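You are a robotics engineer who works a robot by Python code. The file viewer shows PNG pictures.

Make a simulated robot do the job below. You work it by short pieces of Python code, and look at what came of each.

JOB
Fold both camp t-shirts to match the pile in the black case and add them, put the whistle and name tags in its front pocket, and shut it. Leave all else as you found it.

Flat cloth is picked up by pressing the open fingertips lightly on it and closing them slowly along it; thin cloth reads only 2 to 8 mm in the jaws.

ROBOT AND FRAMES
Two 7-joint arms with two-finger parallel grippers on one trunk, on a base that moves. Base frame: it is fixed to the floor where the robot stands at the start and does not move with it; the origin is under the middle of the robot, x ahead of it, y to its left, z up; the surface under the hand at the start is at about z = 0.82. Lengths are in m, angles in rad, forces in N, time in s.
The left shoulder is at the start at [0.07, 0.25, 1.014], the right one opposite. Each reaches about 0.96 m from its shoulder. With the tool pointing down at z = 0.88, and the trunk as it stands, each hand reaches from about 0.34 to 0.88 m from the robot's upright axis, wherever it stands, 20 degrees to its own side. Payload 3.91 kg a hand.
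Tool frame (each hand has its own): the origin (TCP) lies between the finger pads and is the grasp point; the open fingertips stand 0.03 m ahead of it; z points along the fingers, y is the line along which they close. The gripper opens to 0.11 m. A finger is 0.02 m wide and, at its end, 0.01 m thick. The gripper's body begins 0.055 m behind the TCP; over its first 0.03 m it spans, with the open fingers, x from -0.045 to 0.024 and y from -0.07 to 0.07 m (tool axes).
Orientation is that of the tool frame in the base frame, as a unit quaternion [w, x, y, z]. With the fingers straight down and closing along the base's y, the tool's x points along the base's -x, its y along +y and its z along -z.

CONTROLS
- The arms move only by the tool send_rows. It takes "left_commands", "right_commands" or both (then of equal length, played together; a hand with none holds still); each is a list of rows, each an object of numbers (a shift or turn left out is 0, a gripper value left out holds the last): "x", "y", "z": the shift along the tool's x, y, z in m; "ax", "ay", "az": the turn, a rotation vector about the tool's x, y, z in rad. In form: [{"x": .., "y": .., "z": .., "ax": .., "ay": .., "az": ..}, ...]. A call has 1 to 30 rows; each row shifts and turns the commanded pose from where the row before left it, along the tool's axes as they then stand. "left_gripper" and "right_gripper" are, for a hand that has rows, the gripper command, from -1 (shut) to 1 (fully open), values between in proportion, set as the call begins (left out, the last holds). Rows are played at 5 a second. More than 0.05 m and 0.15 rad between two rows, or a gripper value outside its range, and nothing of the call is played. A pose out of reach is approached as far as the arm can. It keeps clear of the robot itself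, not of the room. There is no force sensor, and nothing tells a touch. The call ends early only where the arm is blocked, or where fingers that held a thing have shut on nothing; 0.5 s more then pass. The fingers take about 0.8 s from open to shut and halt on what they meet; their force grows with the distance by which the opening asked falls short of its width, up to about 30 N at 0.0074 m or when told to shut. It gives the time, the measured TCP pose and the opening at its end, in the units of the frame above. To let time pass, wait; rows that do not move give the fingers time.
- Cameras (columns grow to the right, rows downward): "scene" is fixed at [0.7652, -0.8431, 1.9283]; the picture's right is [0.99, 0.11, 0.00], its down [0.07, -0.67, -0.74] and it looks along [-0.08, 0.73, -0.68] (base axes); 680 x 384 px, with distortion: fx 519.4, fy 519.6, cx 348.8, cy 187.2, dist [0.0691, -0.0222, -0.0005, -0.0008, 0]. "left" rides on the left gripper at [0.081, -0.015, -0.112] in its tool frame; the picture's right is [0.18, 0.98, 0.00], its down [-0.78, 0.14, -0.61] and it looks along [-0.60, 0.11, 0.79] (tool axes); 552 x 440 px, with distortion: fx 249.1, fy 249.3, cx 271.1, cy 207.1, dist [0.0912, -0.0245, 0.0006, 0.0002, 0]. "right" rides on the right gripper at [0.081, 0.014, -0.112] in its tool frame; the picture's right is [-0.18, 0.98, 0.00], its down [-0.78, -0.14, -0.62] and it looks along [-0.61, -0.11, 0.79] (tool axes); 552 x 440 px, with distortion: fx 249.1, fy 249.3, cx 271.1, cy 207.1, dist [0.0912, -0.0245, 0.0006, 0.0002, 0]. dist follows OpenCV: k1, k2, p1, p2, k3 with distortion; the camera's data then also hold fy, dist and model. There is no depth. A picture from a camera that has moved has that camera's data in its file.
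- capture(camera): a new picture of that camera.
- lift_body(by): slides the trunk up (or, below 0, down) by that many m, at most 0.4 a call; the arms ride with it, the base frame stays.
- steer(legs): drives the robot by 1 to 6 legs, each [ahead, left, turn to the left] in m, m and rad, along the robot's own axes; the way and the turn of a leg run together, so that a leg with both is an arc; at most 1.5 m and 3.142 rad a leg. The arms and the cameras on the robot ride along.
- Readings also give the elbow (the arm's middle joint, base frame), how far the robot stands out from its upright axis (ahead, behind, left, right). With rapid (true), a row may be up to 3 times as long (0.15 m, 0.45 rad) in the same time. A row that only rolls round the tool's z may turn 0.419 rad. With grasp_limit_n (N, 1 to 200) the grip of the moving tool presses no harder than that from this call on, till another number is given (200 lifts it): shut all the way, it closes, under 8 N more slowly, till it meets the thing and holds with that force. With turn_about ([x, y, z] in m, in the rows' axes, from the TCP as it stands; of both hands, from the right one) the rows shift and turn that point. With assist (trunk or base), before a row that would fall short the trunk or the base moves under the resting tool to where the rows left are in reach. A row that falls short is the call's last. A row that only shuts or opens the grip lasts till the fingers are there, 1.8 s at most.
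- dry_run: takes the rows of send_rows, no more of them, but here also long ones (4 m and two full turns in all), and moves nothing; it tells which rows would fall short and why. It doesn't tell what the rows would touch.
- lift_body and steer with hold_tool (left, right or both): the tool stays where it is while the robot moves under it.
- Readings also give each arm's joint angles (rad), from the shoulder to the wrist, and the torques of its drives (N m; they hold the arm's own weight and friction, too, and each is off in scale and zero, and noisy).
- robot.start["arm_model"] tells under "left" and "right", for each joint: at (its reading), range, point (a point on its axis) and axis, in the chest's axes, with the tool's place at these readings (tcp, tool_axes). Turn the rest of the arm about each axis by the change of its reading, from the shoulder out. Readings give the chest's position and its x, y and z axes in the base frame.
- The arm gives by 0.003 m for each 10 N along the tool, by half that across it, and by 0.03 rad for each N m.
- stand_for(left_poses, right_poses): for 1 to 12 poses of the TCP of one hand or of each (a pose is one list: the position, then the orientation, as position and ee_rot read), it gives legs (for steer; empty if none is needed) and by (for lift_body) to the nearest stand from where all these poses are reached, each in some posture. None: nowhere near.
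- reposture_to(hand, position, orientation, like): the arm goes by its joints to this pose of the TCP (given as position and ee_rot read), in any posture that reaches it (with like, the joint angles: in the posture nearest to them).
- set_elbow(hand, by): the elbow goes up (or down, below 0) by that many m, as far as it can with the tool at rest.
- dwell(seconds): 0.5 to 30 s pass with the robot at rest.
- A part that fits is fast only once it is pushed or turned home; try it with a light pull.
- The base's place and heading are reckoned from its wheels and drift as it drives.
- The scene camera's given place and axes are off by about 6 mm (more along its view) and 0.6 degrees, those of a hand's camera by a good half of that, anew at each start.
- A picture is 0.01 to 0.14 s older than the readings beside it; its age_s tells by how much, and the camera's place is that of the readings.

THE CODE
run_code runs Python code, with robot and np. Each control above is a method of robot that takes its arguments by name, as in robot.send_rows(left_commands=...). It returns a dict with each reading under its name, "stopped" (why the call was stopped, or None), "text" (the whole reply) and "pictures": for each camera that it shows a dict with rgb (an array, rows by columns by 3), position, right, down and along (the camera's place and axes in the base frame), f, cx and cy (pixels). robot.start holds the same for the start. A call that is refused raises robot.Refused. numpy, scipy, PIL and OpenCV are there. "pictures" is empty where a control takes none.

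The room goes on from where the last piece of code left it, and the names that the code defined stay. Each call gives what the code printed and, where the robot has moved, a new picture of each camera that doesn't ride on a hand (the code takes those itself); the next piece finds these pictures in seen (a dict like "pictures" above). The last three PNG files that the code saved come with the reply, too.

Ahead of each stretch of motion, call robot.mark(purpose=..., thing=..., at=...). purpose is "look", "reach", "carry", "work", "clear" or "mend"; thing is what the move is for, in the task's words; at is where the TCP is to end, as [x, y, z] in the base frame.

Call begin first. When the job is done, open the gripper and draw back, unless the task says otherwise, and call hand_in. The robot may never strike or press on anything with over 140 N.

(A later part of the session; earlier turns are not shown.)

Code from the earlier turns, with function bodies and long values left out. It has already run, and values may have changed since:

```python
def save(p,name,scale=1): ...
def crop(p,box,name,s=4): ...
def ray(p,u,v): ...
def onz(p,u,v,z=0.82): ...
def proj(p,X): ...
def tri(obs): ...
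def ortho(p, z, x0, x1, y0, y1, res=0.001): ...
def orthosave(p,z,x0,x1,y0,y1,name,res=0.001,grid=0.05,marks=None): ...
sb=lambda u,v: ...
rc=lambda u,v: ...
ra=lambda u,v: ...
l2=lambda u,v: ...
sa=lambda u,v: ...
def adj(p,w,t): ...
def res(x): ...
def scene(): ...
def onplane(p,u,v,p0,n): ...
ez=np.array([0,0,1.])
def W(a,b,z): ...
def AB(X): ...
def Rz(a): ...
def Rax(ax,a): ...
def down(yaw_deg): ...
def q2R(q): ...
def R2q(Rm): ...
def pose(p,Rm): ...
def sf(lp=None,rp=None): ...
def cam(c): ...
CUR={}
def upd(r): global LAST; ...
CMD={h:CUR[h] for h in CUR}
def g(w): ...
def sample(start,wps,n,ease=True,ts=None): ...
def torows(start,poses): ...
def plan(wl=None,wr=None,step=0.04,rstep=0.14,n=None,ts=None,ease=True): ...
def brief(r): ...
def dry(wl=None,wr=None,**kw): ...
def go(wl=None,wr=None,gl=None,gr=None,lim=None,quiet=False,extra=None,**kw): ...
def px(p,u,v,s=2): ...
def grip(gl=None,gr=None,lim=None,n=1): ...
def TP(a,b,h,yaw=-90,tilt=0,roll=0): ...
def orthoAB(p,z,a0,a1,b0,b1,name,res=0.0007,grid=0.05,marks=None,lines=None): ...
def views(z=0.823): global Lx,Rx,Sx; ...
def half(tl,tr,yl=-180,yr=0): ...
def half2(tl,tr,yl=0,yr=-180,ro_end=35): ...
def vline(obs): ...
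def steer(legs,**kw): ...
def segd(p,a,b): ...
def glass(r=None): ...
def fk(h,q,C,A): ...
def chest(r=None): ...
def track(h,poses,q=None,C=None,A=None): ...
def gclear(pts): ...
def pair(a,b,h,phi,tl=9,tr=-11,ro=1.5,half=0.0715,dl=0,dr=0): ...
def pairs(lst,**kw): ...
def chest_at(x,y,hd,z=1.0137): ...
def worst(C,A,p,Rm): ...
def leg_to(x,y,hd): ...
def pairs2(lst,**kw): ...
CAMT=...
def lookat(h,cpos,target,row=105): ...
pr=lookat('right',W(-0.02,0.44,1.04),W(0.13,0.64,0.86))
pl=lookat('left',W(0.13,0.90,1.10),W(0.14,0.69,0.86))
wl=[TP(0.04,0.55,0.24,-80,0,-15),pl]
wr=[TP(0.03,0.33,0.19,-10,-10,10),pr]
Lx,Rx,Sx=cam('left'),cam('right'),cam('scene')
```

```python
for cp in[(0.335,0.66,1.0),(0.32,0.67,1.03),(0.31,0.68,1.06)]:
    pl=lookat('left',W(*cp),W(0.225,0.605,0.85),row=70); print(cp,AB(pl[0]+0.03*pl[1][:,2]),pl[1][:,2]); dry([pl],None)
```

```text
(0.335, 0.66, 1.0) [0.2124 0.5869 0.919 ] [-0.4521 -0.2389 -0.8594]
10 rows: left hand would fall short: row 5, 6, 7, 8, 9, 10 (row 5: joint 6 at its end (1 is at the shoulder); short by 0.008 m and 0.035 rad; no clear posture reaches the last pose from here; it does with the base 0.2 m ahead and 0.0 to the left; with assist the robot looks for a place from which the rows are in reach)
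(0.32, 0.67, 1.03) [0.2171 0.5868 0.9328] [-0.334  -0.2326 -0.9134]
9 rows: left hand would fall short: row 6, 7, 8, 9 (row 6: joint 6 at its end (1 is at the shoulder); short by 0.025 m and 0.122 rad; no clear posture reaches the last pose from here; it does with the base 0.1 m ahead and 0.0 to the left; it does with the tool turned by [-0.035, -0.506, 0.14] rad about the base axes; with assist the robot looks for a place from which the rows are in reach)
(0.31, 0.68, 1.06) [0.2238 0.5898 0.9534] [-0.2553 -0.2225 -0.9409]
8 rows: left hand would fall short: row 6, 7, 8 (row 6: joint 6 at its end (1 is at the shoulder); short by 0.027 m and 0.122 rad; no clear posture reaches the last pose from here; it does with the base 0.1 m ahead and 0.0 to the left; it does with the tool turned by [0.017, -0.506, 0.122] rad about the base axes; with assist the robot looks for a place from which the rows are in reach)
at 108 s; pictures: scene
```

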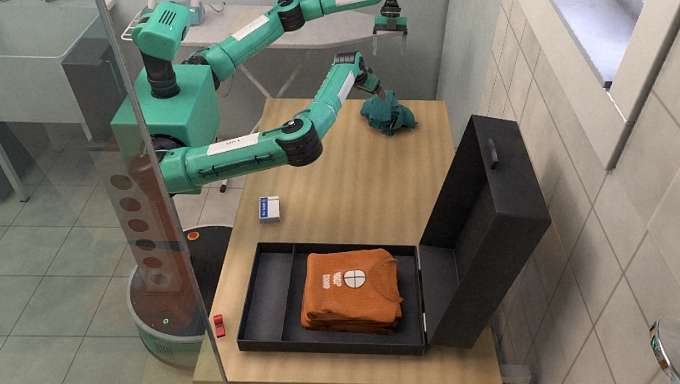

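```python
for nm,o in [('c2',[(Rx,265,47.5),(Lx,221,159)]),('top',[(Rx,293,156),(Lx,300,80)]),('top2',[(Rx,330,133),(Lx,283,57)]),('end',[(Rx,361,78),(Lx,215,7)]),('cuff',[(Rx,160,39),(Lx,273,190),(Sx,250+866/6,80+335/6)])]:
    X,e=tri(o); print(nm,AB(X),e)
orthoAB(Rx,0.875,0.0,0.3,0.48,0.8,'a.png',res=0.0004,grid=0.02)
```

```text
c2 [0.0804 0.573  0.8697] [0.0033, 0.0033]
top [0.1675 0.7328 0.8779] [0.006, 0.006]
top2 [0.1304 0.7504 0.8645] [0.0122, 0.0122]
end [0.0643 0.7442 0.8163] [0.0043, 0.0043]
cuff [0.1589 0.5097 0.8507] [0.0214, 0.0259, 0.011]
at 108 s; pictures: a.png
```

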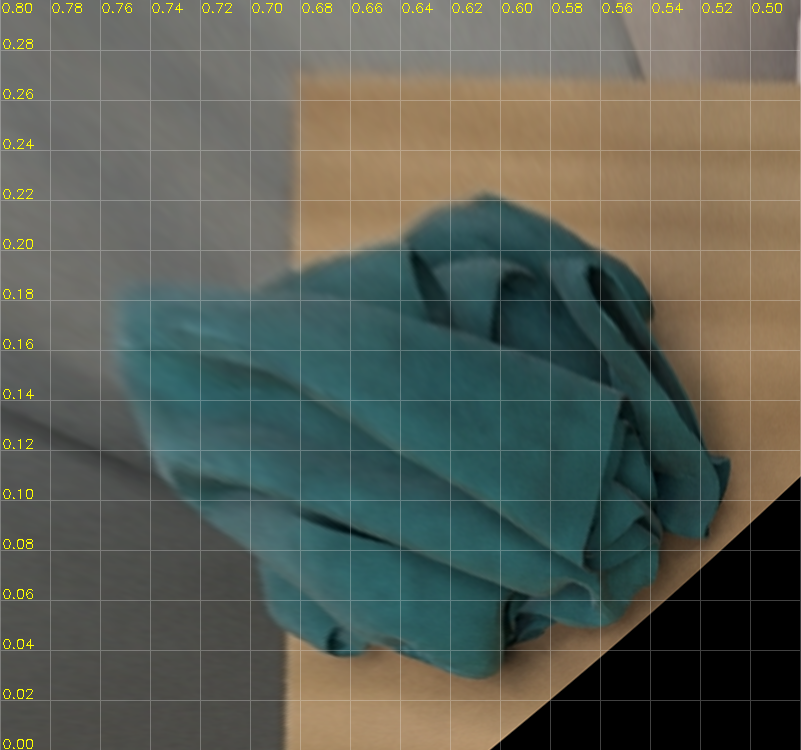

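```python
tp=lambda h: TP(0.128,0.568,h,25,0,10)
robot.mark(purpose='reach',thing='second camp t-shirt',at=list(tp(0.05)[0]))
r=go(None,[TP(0.115,0.565,0.12,27,-5,16),tp(0.074)],gr=0.03)
Ra=cam('right'); crop(Ra,(130,20,420,270),'a.png',4)
for h in(0.064,0.055,0.047):
    if (CUR['right'][0]-CMD['right'][0])[2]>0.0018: break
    r=go(None,[tp(h)],n=2,quiet=True); print(h,CUR['right'][0]-CMD['right'][0],r['right_joint torques'])
Rb=cam('right'); crop(Rb,(130,20,420,270),'b.png',4)
Lb=cam('left'); crop(Lb,(150,0,400,260),'c.png',4)
```

```text
t 110.2 stopped None
  left ab [0.1451 0.7765 1.0336] err [ 0.0007 -0.0016 -0.0011] rot 0.005 w 0.0898 j [1.951, 0.747, -1.805, 0.775, 2.215, -1.778, -1.428] elb [0.3819, 0.935, 1.125]
  right ab [0.1211 0.5577 0.9414] err [-0.0064 -0.0056  0.0179] rot 0.046 w 0.03 j [1.756, -0.38, -1.564, 0.464, -1.328, 1.515, -2.737] elb [0.4969, 0.351, 1.082]
at 110 s; pictures: scene, a.png, b.png, c.png
```

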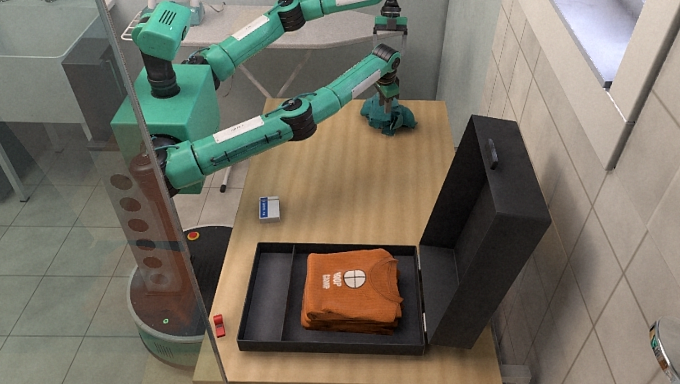

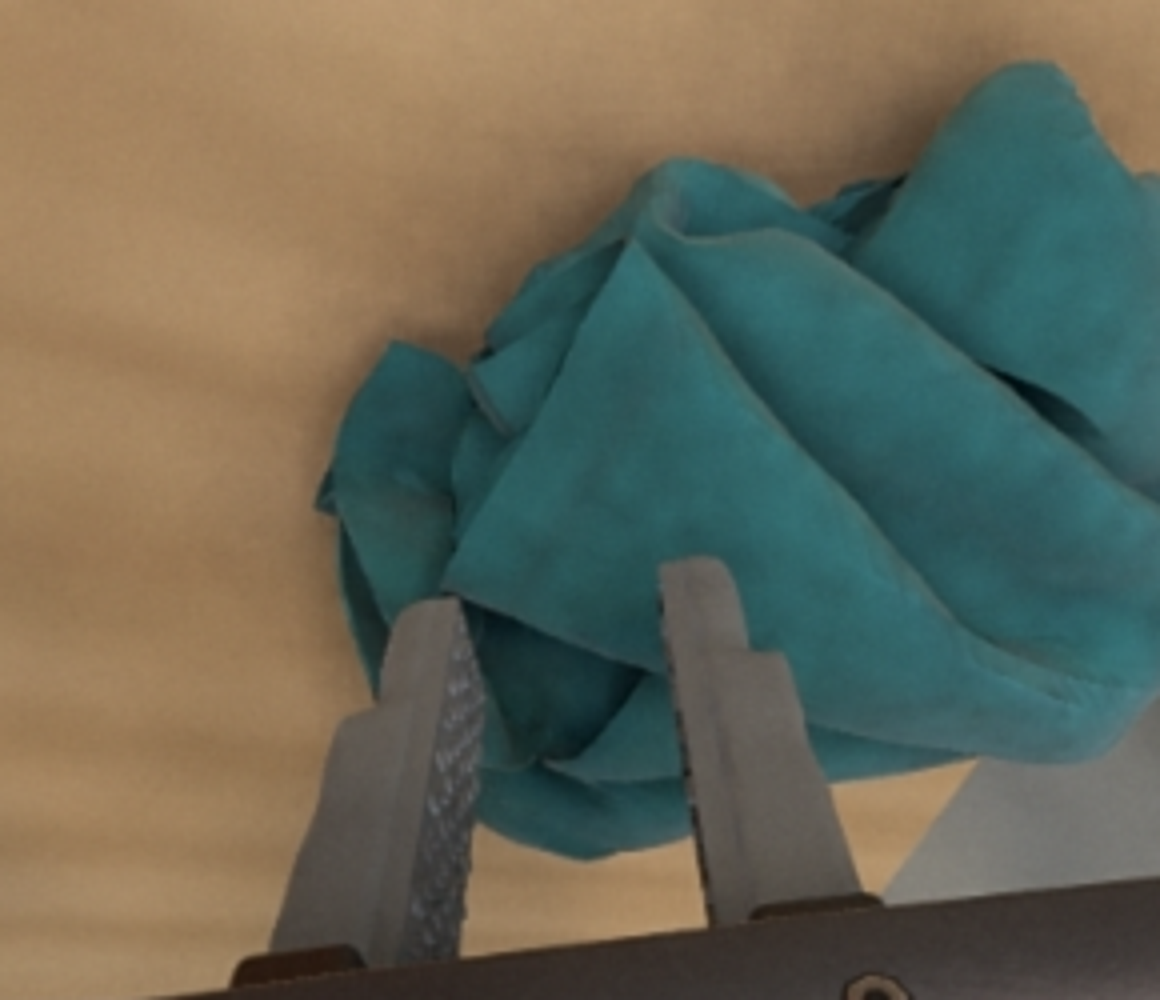

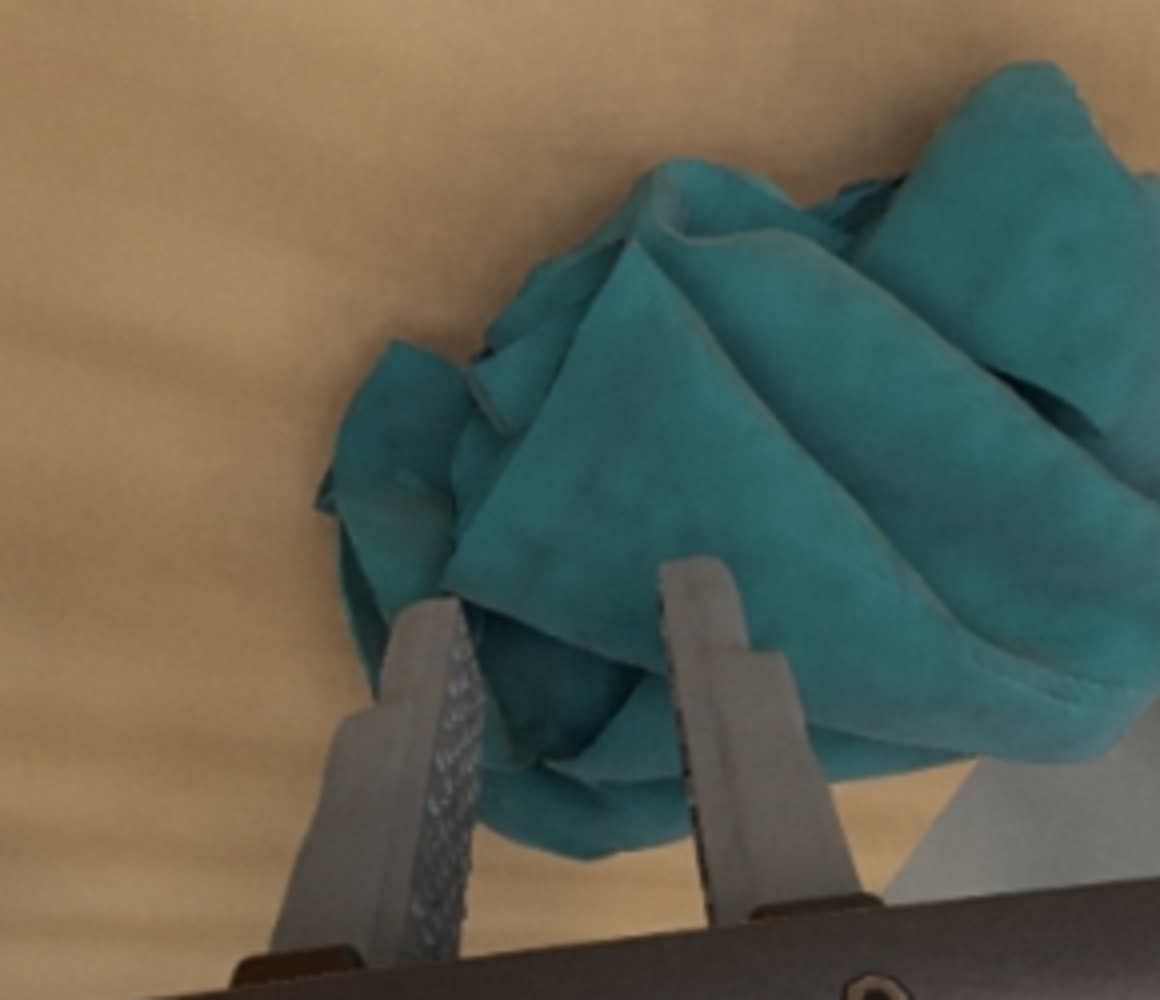

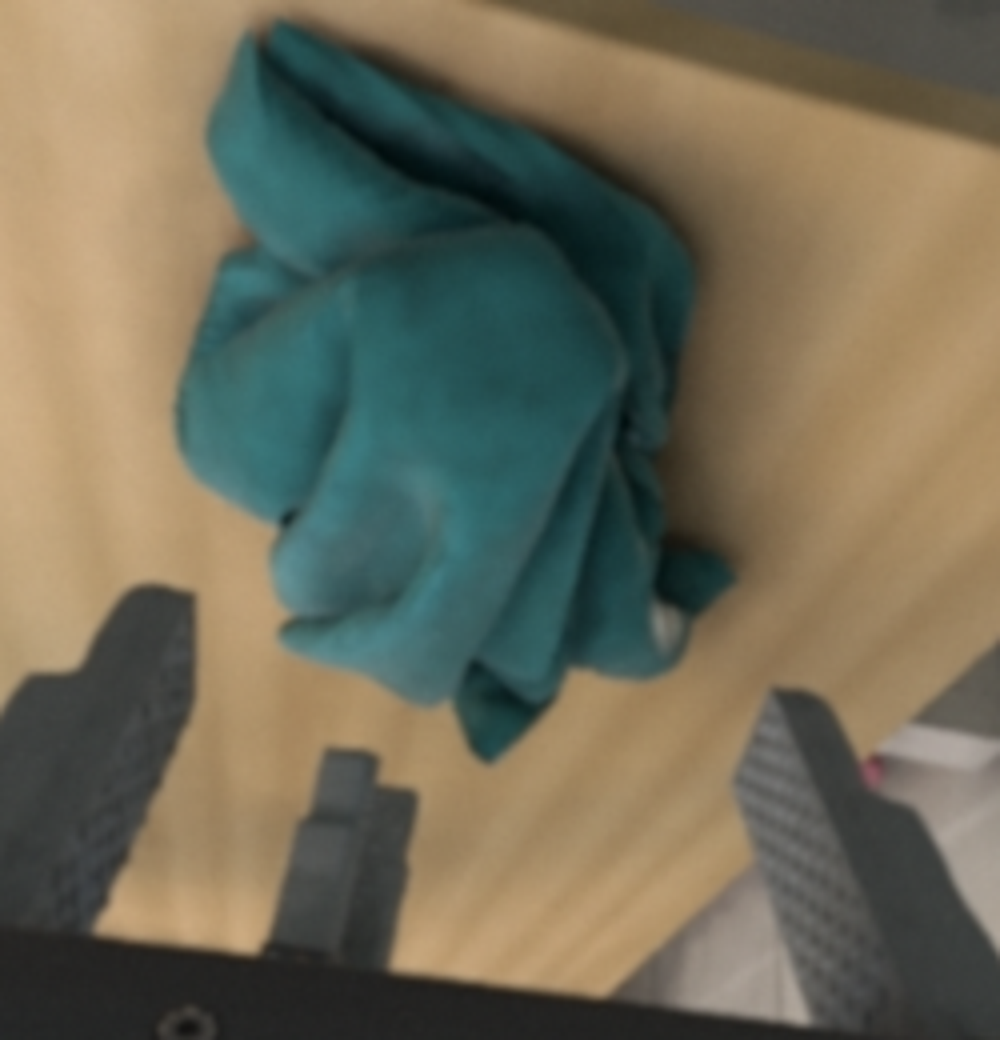

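```python
print(LAST['text'])
r=robot.capture(camera='scene'); print(r['text'])
crop(r['pictures']['scene'],(340,50,440,150),'a.png',10)
```

```text
t: 110.2
left_position: [0.7477, 0.8945, 1.0336]
left_ee_rot: [0.157, 0.652, 0.723, -0.167]
left_gripper_width: 0.0898
left_joint angles: [1.951, 0.747, -1.805, 0.775, 2.215, -1.778, -1.428]
left_joint torques: [23.52, -5.85, 7.08, -2.47, 0.36, -0.1, -0.12]
left_elbow: [0.3819, 0.935, 1.125]
right_position: [0.741, 0.6745, 0.9414]
right_ee_rot: [0.034, -0.258, 0.96, 0.098]
right_gripper_width: 0.03
right_joint angles: [1.756, -0.38, -1.564, 0.464, -1.328, 1.515, -2.737]
right_joint torques: [26.37, 2.28, 4.44, -1.85, 0.27, -0.04, -0.05]
right_elbow: [0.4969, 0.351, 1.082]
right hand out of reach, approached as far as the arm can: row 7 (row 7: joint 2 at its end (1 is at the shoulder); short by 0.019 m and 0.052 rad)
right joints allow a turn about the tool's z of: [5.76, -0.175]
trunk travel left (down, up): [-0.45, 0.49]
robot x, y, heading: [0.0618, 0.4064, 0.078]
stands out: [0.78, 0.29, 0.59, 0.32]
chest position: [0.0685, 0.4045, 1.0151]
chest axes: [[0.9972, 0.0747, -0.0048], [-0.0747, 0.9972, -0.0021], [0.0046, 0.0025, 1.0]]
taken
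at 110 s; pictures: a.png
```

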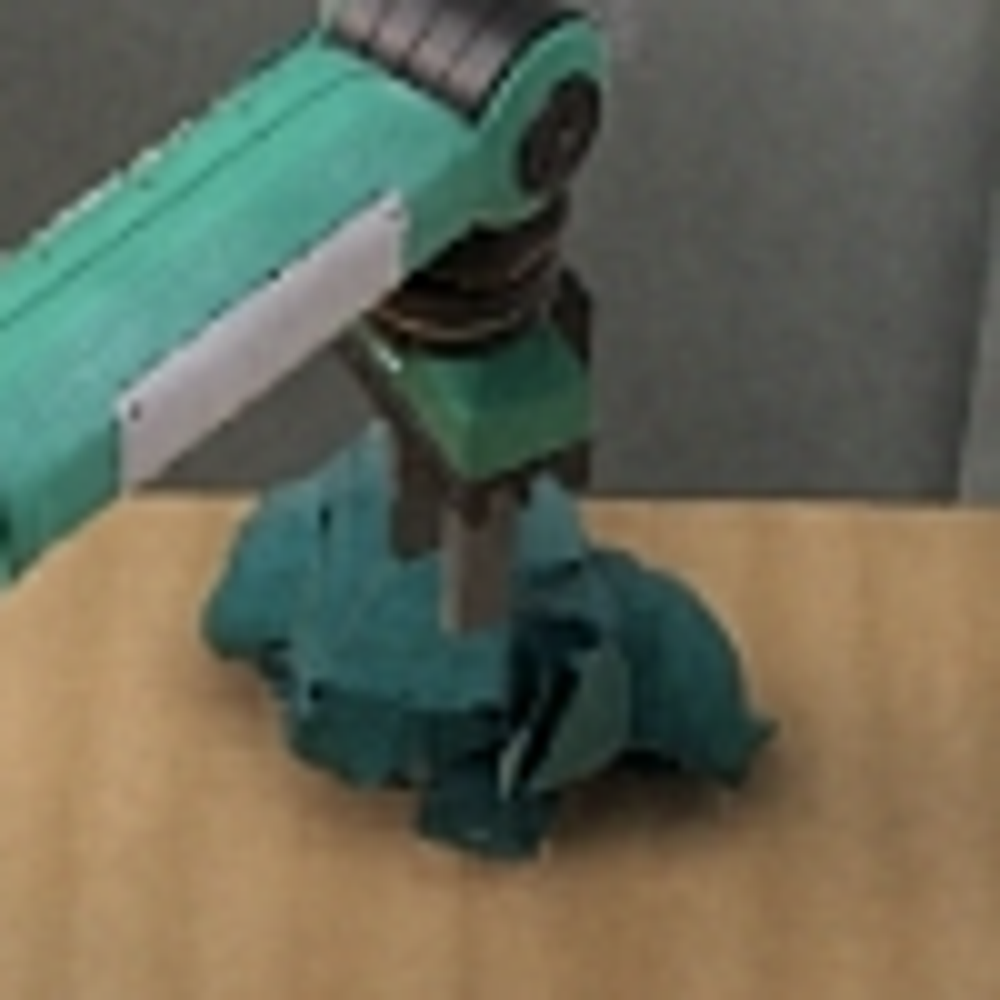

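```python
def go(wl=None,wr=None,gl=None,gr=None,lim=None,quiet=False,extra=None,**kw):
    poses,rows=plan(wl,wr,**kw); n=len(next(iter(rows.values())))
    for i in range(0,n,30):
        a={h+'_commands':rows[h][i:i+30] for h in rows}
        if i==0:
            if gl is not None: a['left_gripper']=g(gl)
            if gr is not None: a['right_gripper']=g(gr)
            if lim is not None: a['grasp_limit_n']=lim
        if extra: a.update(extra)
        r=robot.send_rows(**a); upd(r)
        if r['stopped'] or 'out of reach' in r['text']:
            print('STOPPED/SHORT',[s for s in r['text'].split('\n') if 'reach' in s or 'stopped' in s])
            for h in rows: CMD[h]=CUR[h]
            break
        for h in rows: CMD[h]=poses[h][min(i+30,n)-1]
    if not quiet: brief(r)
    return r
CMD['right']=CUR['right']
tp=lambda h: TP(0.124,0.566,h,20,-10,22)
dry(None,[tp(0.085),tp(0.045)])
r=go(None,[tp(0.082)],n=3)
if np.linalg.norm(CUR['right'][0]-CMD['right'][0])<0.004:
    e0=(CUR['right'][0]-CMD['right'][0])[2]
    for h in(0.071,0.063,0.055,0.047):
        r=go(None,[tp(h)],n=2,quiet=True); e=CUR['right'][0]-CMD['right'][0]; print(h,e,r['right_joint torques'])
        if e[2]-e0>0.0015: break
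Rb=cam('right'); crop(Rb,(130,20,420,270),'b.png',4)
Lb=cam('left'); crop(Lb,(150,0,400,260),'c.png',4)
```

```text
4 rows: every row is in reach
t 111.8 stopped None
  left ab [0.145  0.7768 1.0335] err [ 0.0006 -0.0013 -0.0012] rot 0.005 w 0.0898 j [1.951, 0.747, -1.805, 0.773, 2.215, -1.778, -1.428] elb [0.3819, 0.935, 1.125]
  right ab [0.1182 0.5553 0.9293] err [-0.0006  0.0004 -0.0001] rot 0.005 w 0.03 j [1.728, -0.162, -1.574, 0.894, -1.405, 1.22, -2.402] elb [0.5321, 0.2708, 1.0759]
0.071 [-0.0006  0.0007 -0.0004] [26.29, 2.01, 7.78, -1.09, 0.1, -0.36, 0.03]
0.063 [ 0.      0.0008 -0.0001] [26.45, 2.13, 8.11, -1.45, 0.13, -0.46, -0.05]
0.055 [-0.0001  0.001  -0.0002] [26.33, 1.04, 7.83, -1.75, 0.11, -0.4, -0.07]
0.047 [ 0.      0.0012 -0.0008] [26.58, 2.05, 8.3, -1.14, 0.04, -0.36, -0.01]
at 115 s; pictures: scene, b.png, c.png
```

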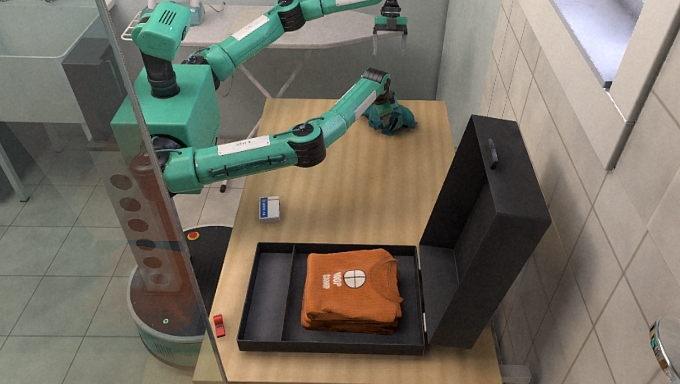

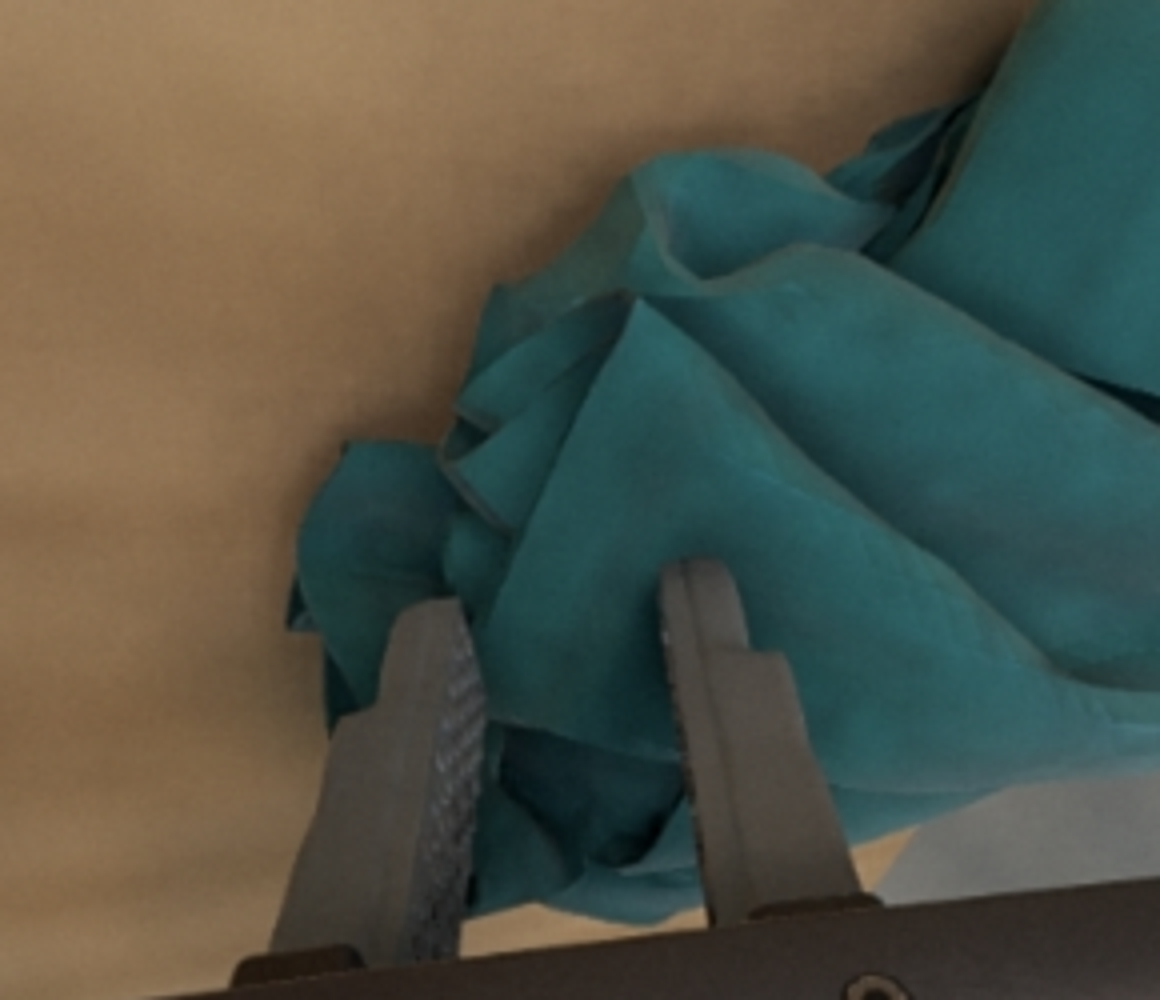

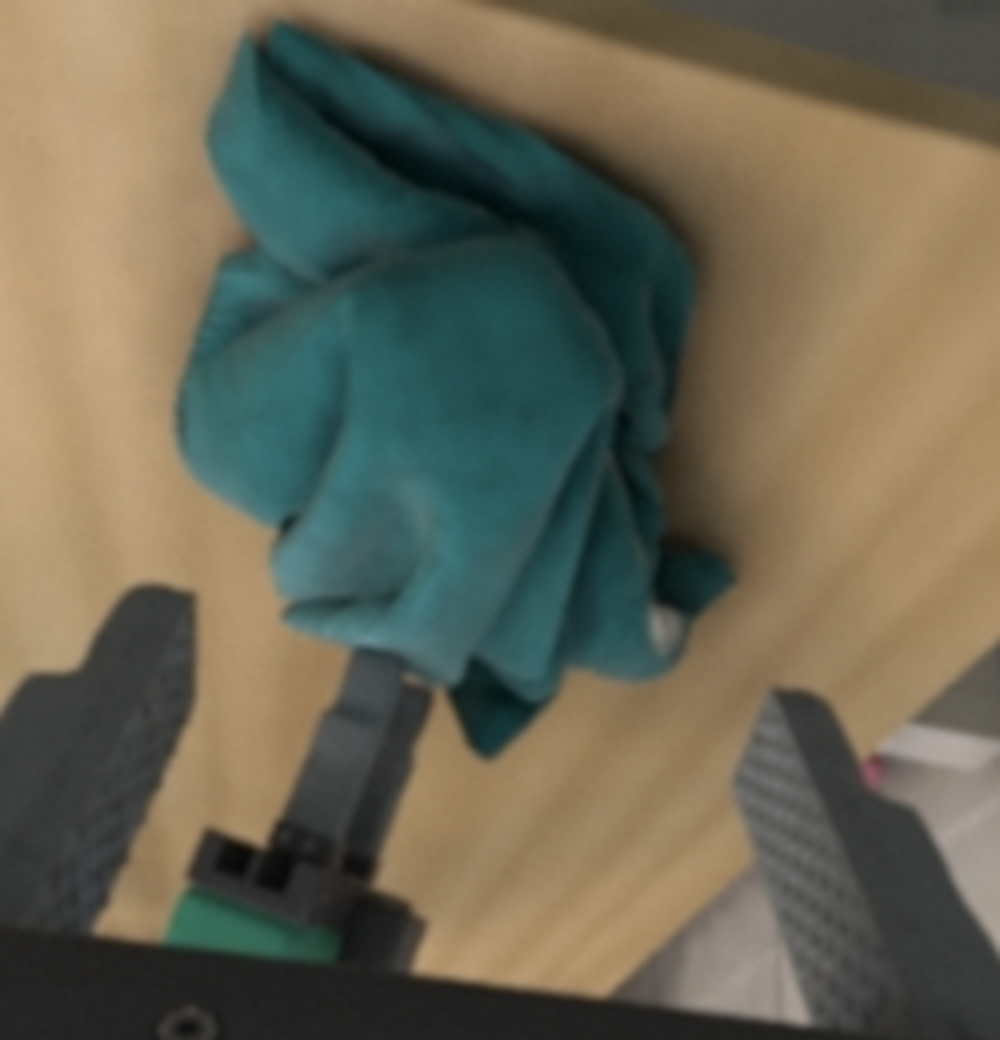

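```python
robot.mark(purpose='reach',thing='second camp t-shirt',at=list(TP(0.135,0.569,0.036,-62)[0]))
wr=[TP(0.10,0.53,0.12,20,-12,24),TP(0.0,0.38,0.17,20,-18,26),TP(-0.07,0.27,0.19,20,-20,28)]
wl=[TP(0.143,0.745,0.19,-88,0,-22),TP(0.138,0.63,0.17,-72,0,-8),TP(0.135,0.569,0.115,-62,0,0)]
dry(wl,wr,ts=np.array([1,2,3.]))
r=go(wl,wr,gl=0.055,gr=0.06,ts=np.array([1,2,3.]))
Lx,Rx,Sx=cam('left'),cam('right'),cam('scene')
crop(Lx,(100,0,450,270),'a.png',4); crop(Rx,(100,0,450,270),'b.png',4)
```

```text
21 rows: every row is in reach
t 120.0 stopped None
  left ab [0.1349 0.5671 0.9648] err [ 0.0001 -0.0019 -0.0002] rot 0.006 w 0.0545 j [2.026, 0.52, -2.0, 1.237, 2.005, -1.525, -0.454] elb [0.424, 0.8631, 1.1649]
  right ab [-0.0813  0.2567  1.0338] err [-0.001  -0.0002 -0.0011] rot 0.010 w 0.0601 j [1.953, 0.792, -1.475, 2.142, -1.428, 1.197, -1.97] elb [0.4452, -0.092, 1.1269]
at 120 s; pictures: scene, a.png, b.png
```

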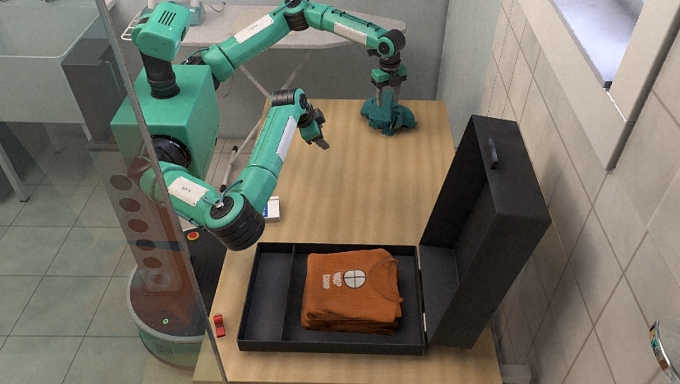

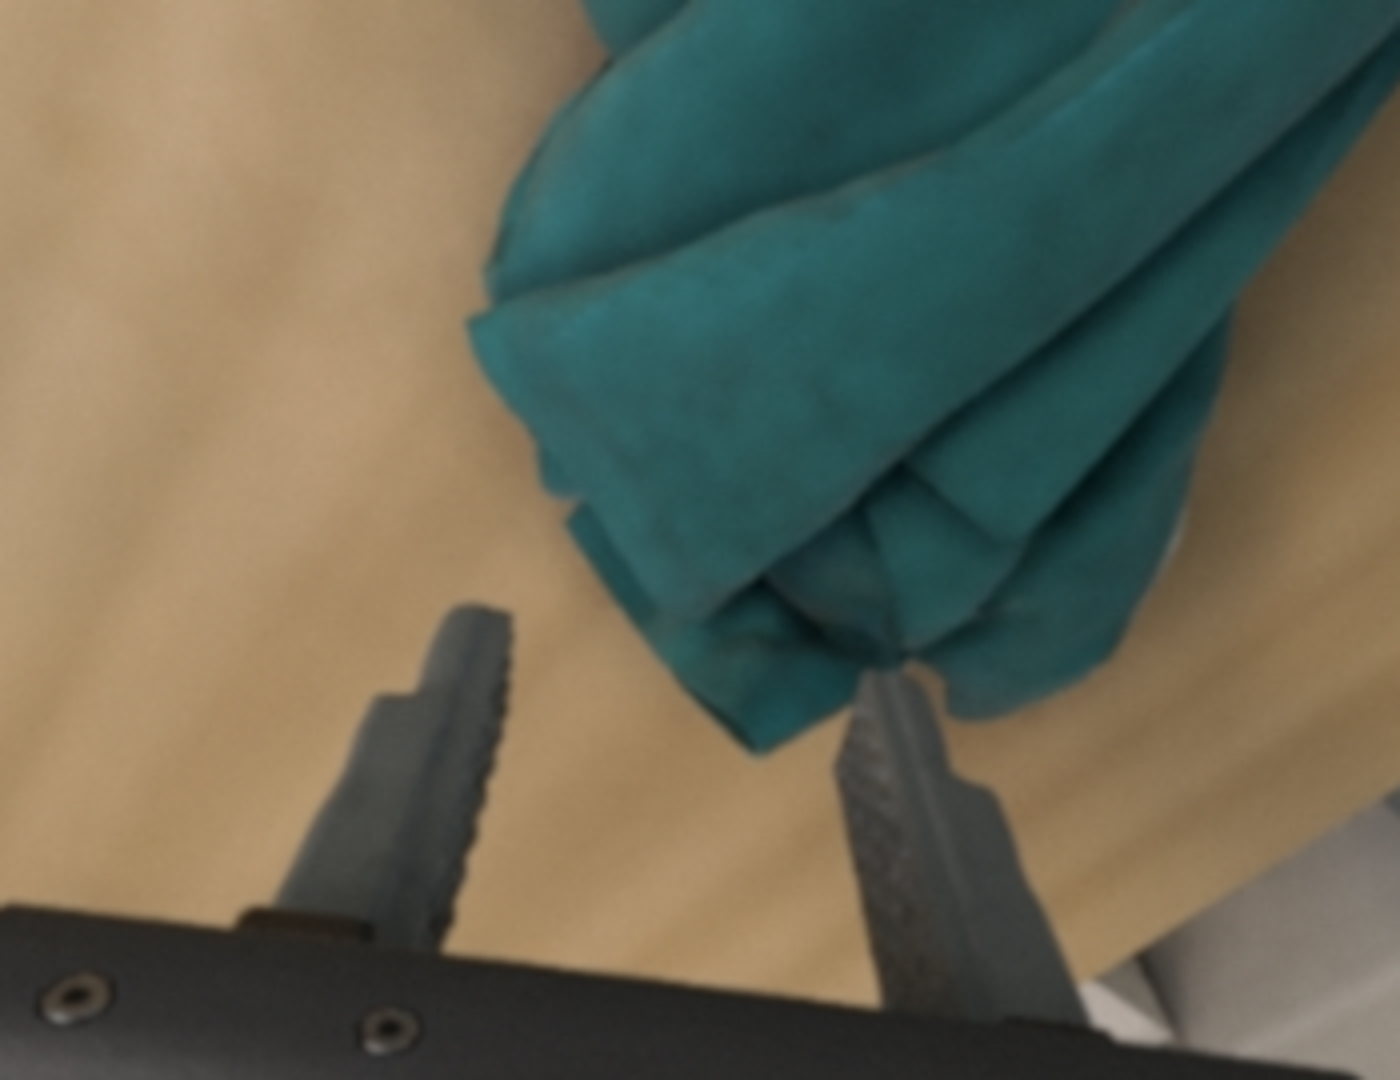

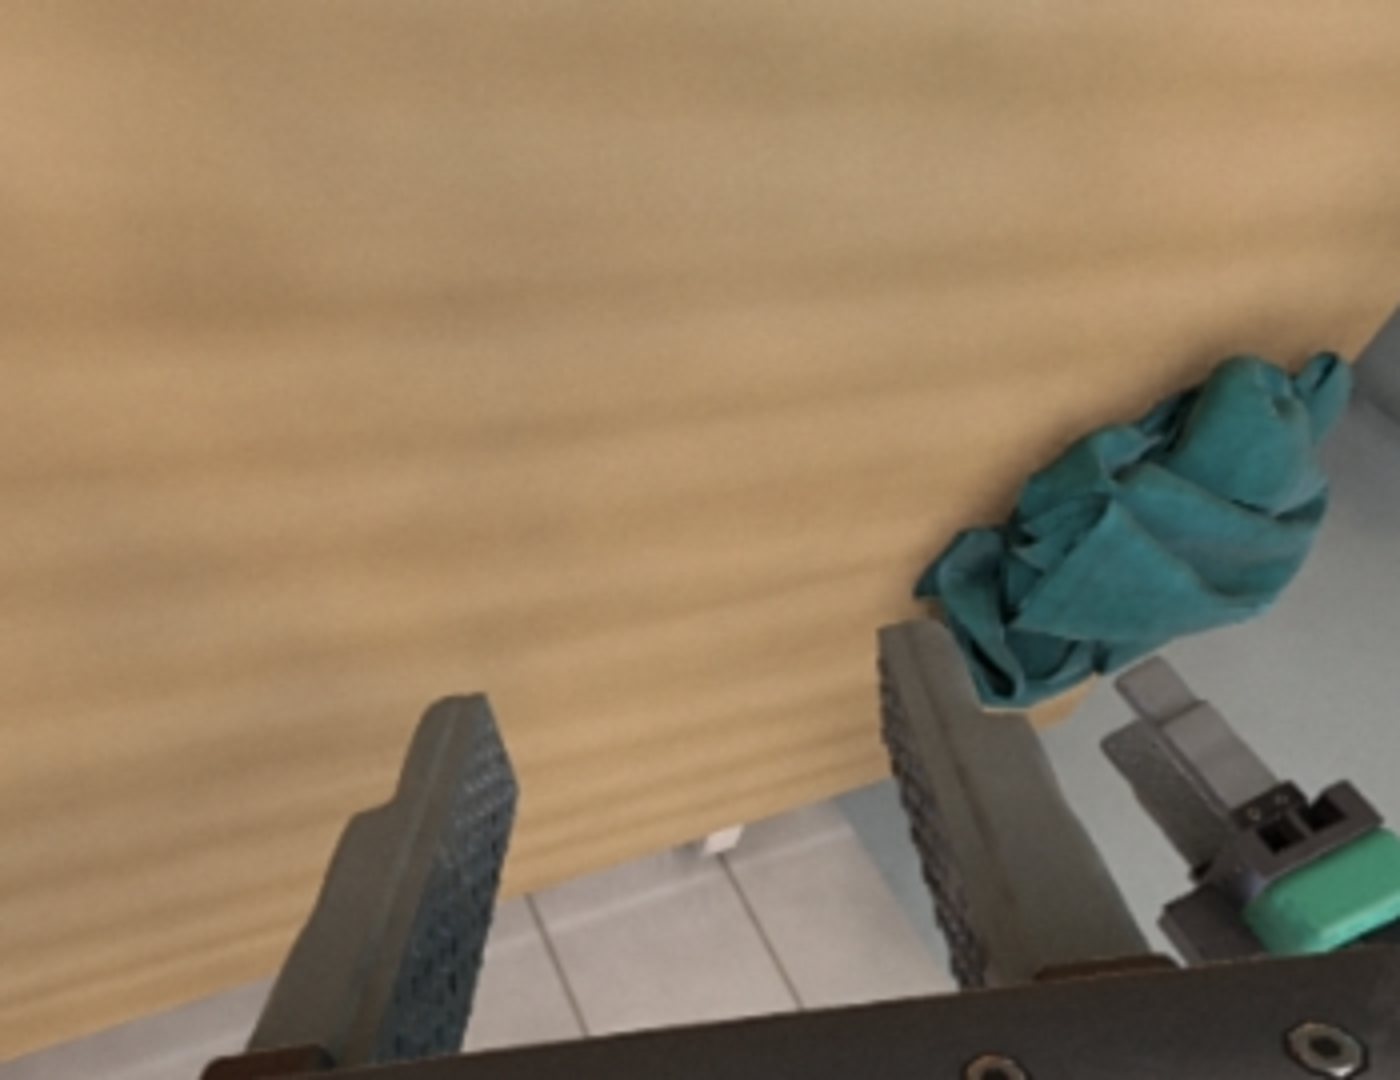

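```python
c4=lambda p,u,v,x0=100,y0=0,s=4:(p,x0+(u+.5)/s-.5,y0+(v+.5)/s-.5)
X,e=tri([c4(Lx,678,624),c4(Rx,1008,627)]); print(AB(X),e)
X2,e=tri([c4(Lx,468,322),c4(Rx,1112,500)]); print(AB(X2),e)
X3,e=tri([c4(Lx,900,462),c4(Rx,1100,641)]); print(AB(X3),e)
```

```text
[0.1459 0.5503 0.8709] [0.0008, 0.0008]
[0.0779 0.5728 0.8671] [0.0002, 0.0002]
[0.1561 0.6063 0.8858] [0.0033, 0.0033]
at 120 s; pictures: none, as the robot has not moved
```

```python
r=go([TP(0.137,0.567,0.08,-60),TP(0.137,0.567,0.041,-60)],None,n=6,quiet=True)
La=cam('left'); crop(La,(150,40,400,250),'a.png',4)
r=grip(gl=0,lim=20)
Lx,Rx=cam('left'),cam('right'); crop(Lx,(150,40,400,250),'b.png',4); crop(Rx,(300,60,460,220),'c.png',6)
```

```text
t 124.9 stopped None
  left ab [0.1372 0.5657 0.8907] err [ 0.0003 -0.0013 -0.0003] rot 0.003 w 0.004 j [1.937, 0.531, -2.028, 1.283, 1.951, -1.414, -0.394] elb [0.4338, 0.8682, 1.133]
  right ab [-0.0811  0.2566  1.0331] err [-0.0008 -0.0003 -0.0018] rot 0.006 w 0.0601 j [1.953, 0.791, -1.475, 2.138, -1.424, 1.201, -1.976] elb [0.4451, -0.0911, 1.126]
at 125 s; pictures: scene, a.png, b.png, c.png
```

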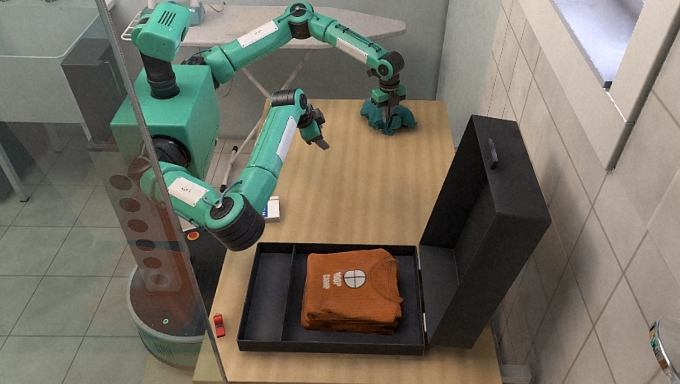

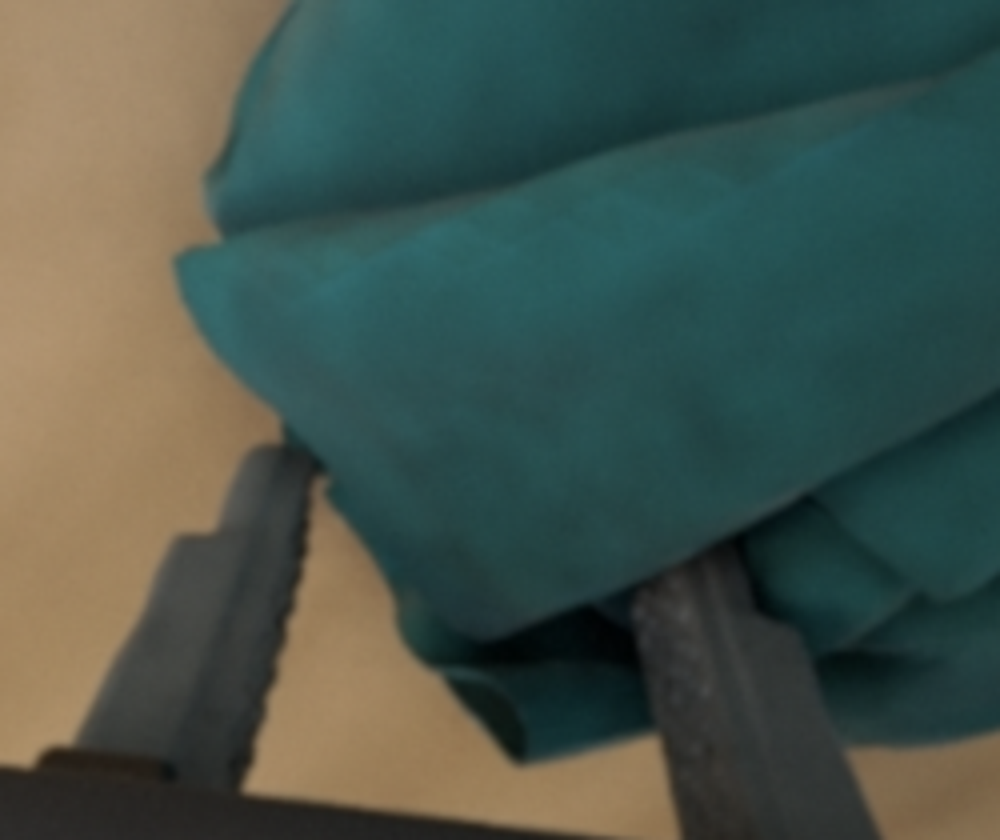

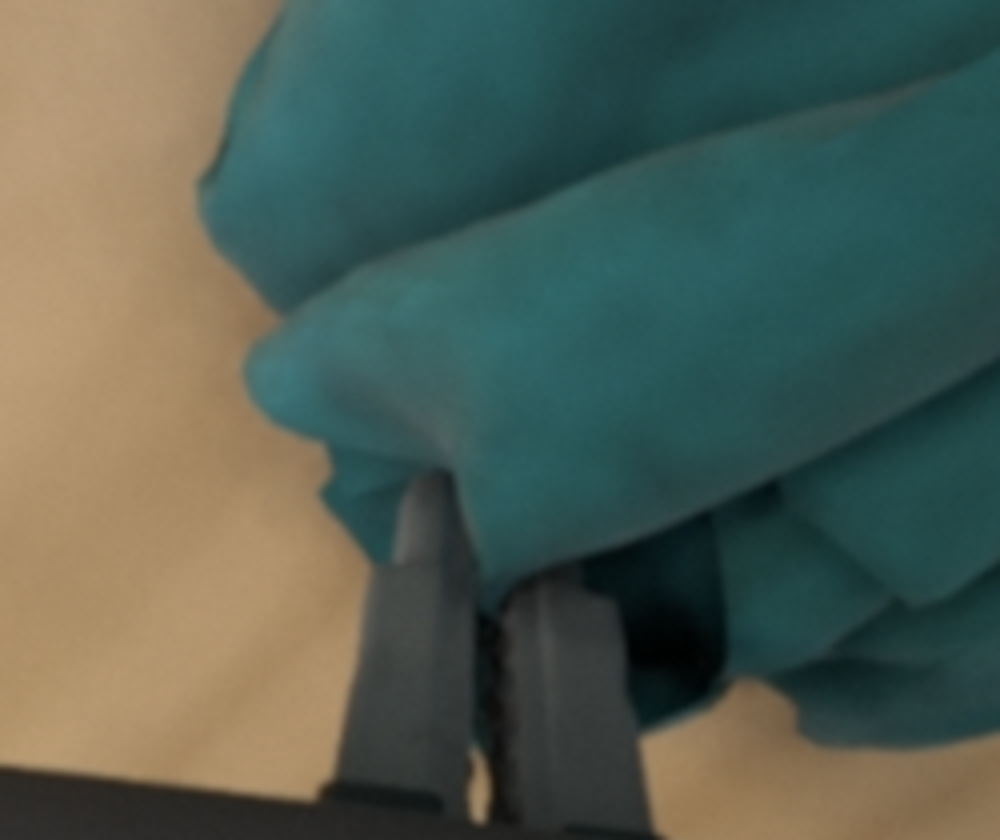

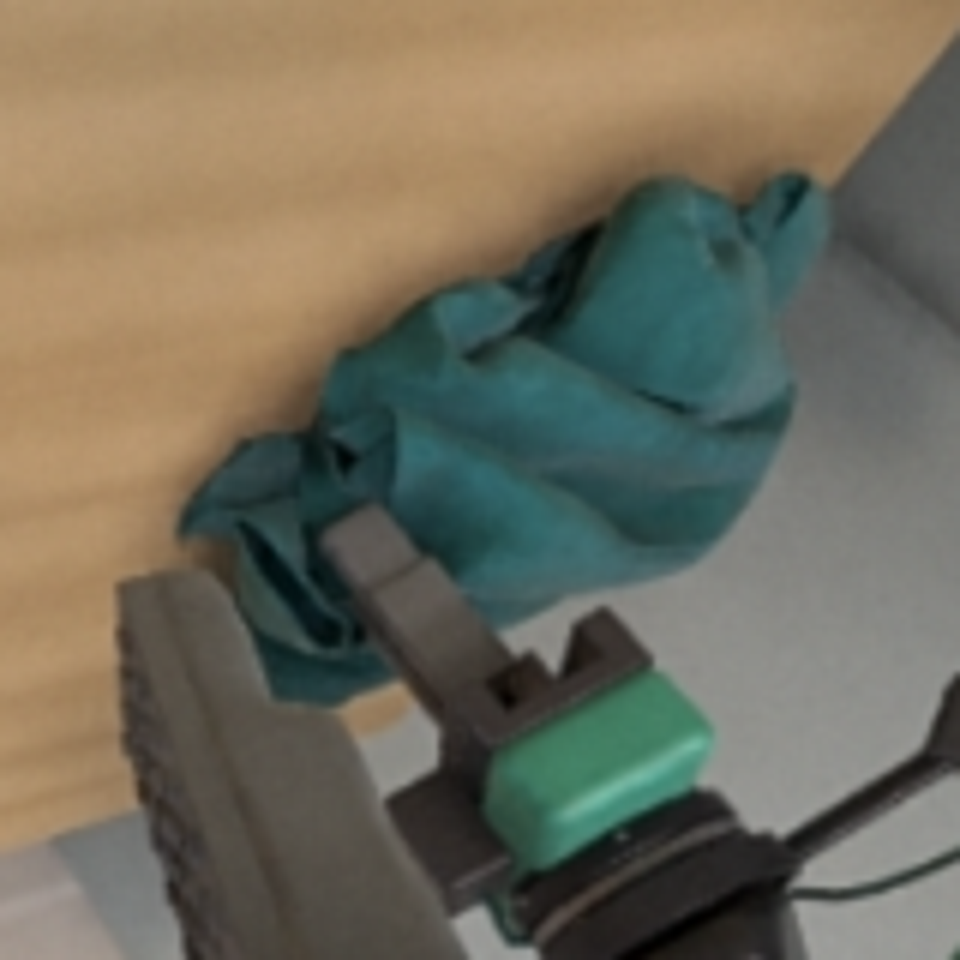

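```python
def lift(by,**kw):
    r=robot.lift_body(by=by,**kw); upd(r)
    for h in CUR: CMD[h]=CUR[h]
    brief(r); return r
robot.mark(purpose='carry',thing='second camp t-shirt',at=list(CUR['left'][0]+0.36*ez))
r=lift(0.36)
Lx,Rx,Sx=cam('left'),cam('right'),cam('scene')
save(Lx,'a.png',2); save(Rx,'b.png',2); crop(Sx,(300,0,480,170),'c.png',6)
```

```text
t 130.1 stopped None
  left ab [0.1376 0.5647 1.2504] err [0. 0. 0.] rot 0.000 w 0.004 j [1.948, 0.527, -2.049, 1.29, 1.965, -1.401, -0.394] elb [0.4331, 0.8672, 1.497]
  right ab [-0.0802  0.2563  1.393 ] err [0. 0. 0.] rot 0.000 w 0.0601 j [1.962, 0.792, -1.484, 2.142, -1.422, 1.194, -1.974] elb [0.4441, -0.092, 1.489]
at 130 s; pictures: scene, a.png, b.png, c.png
```

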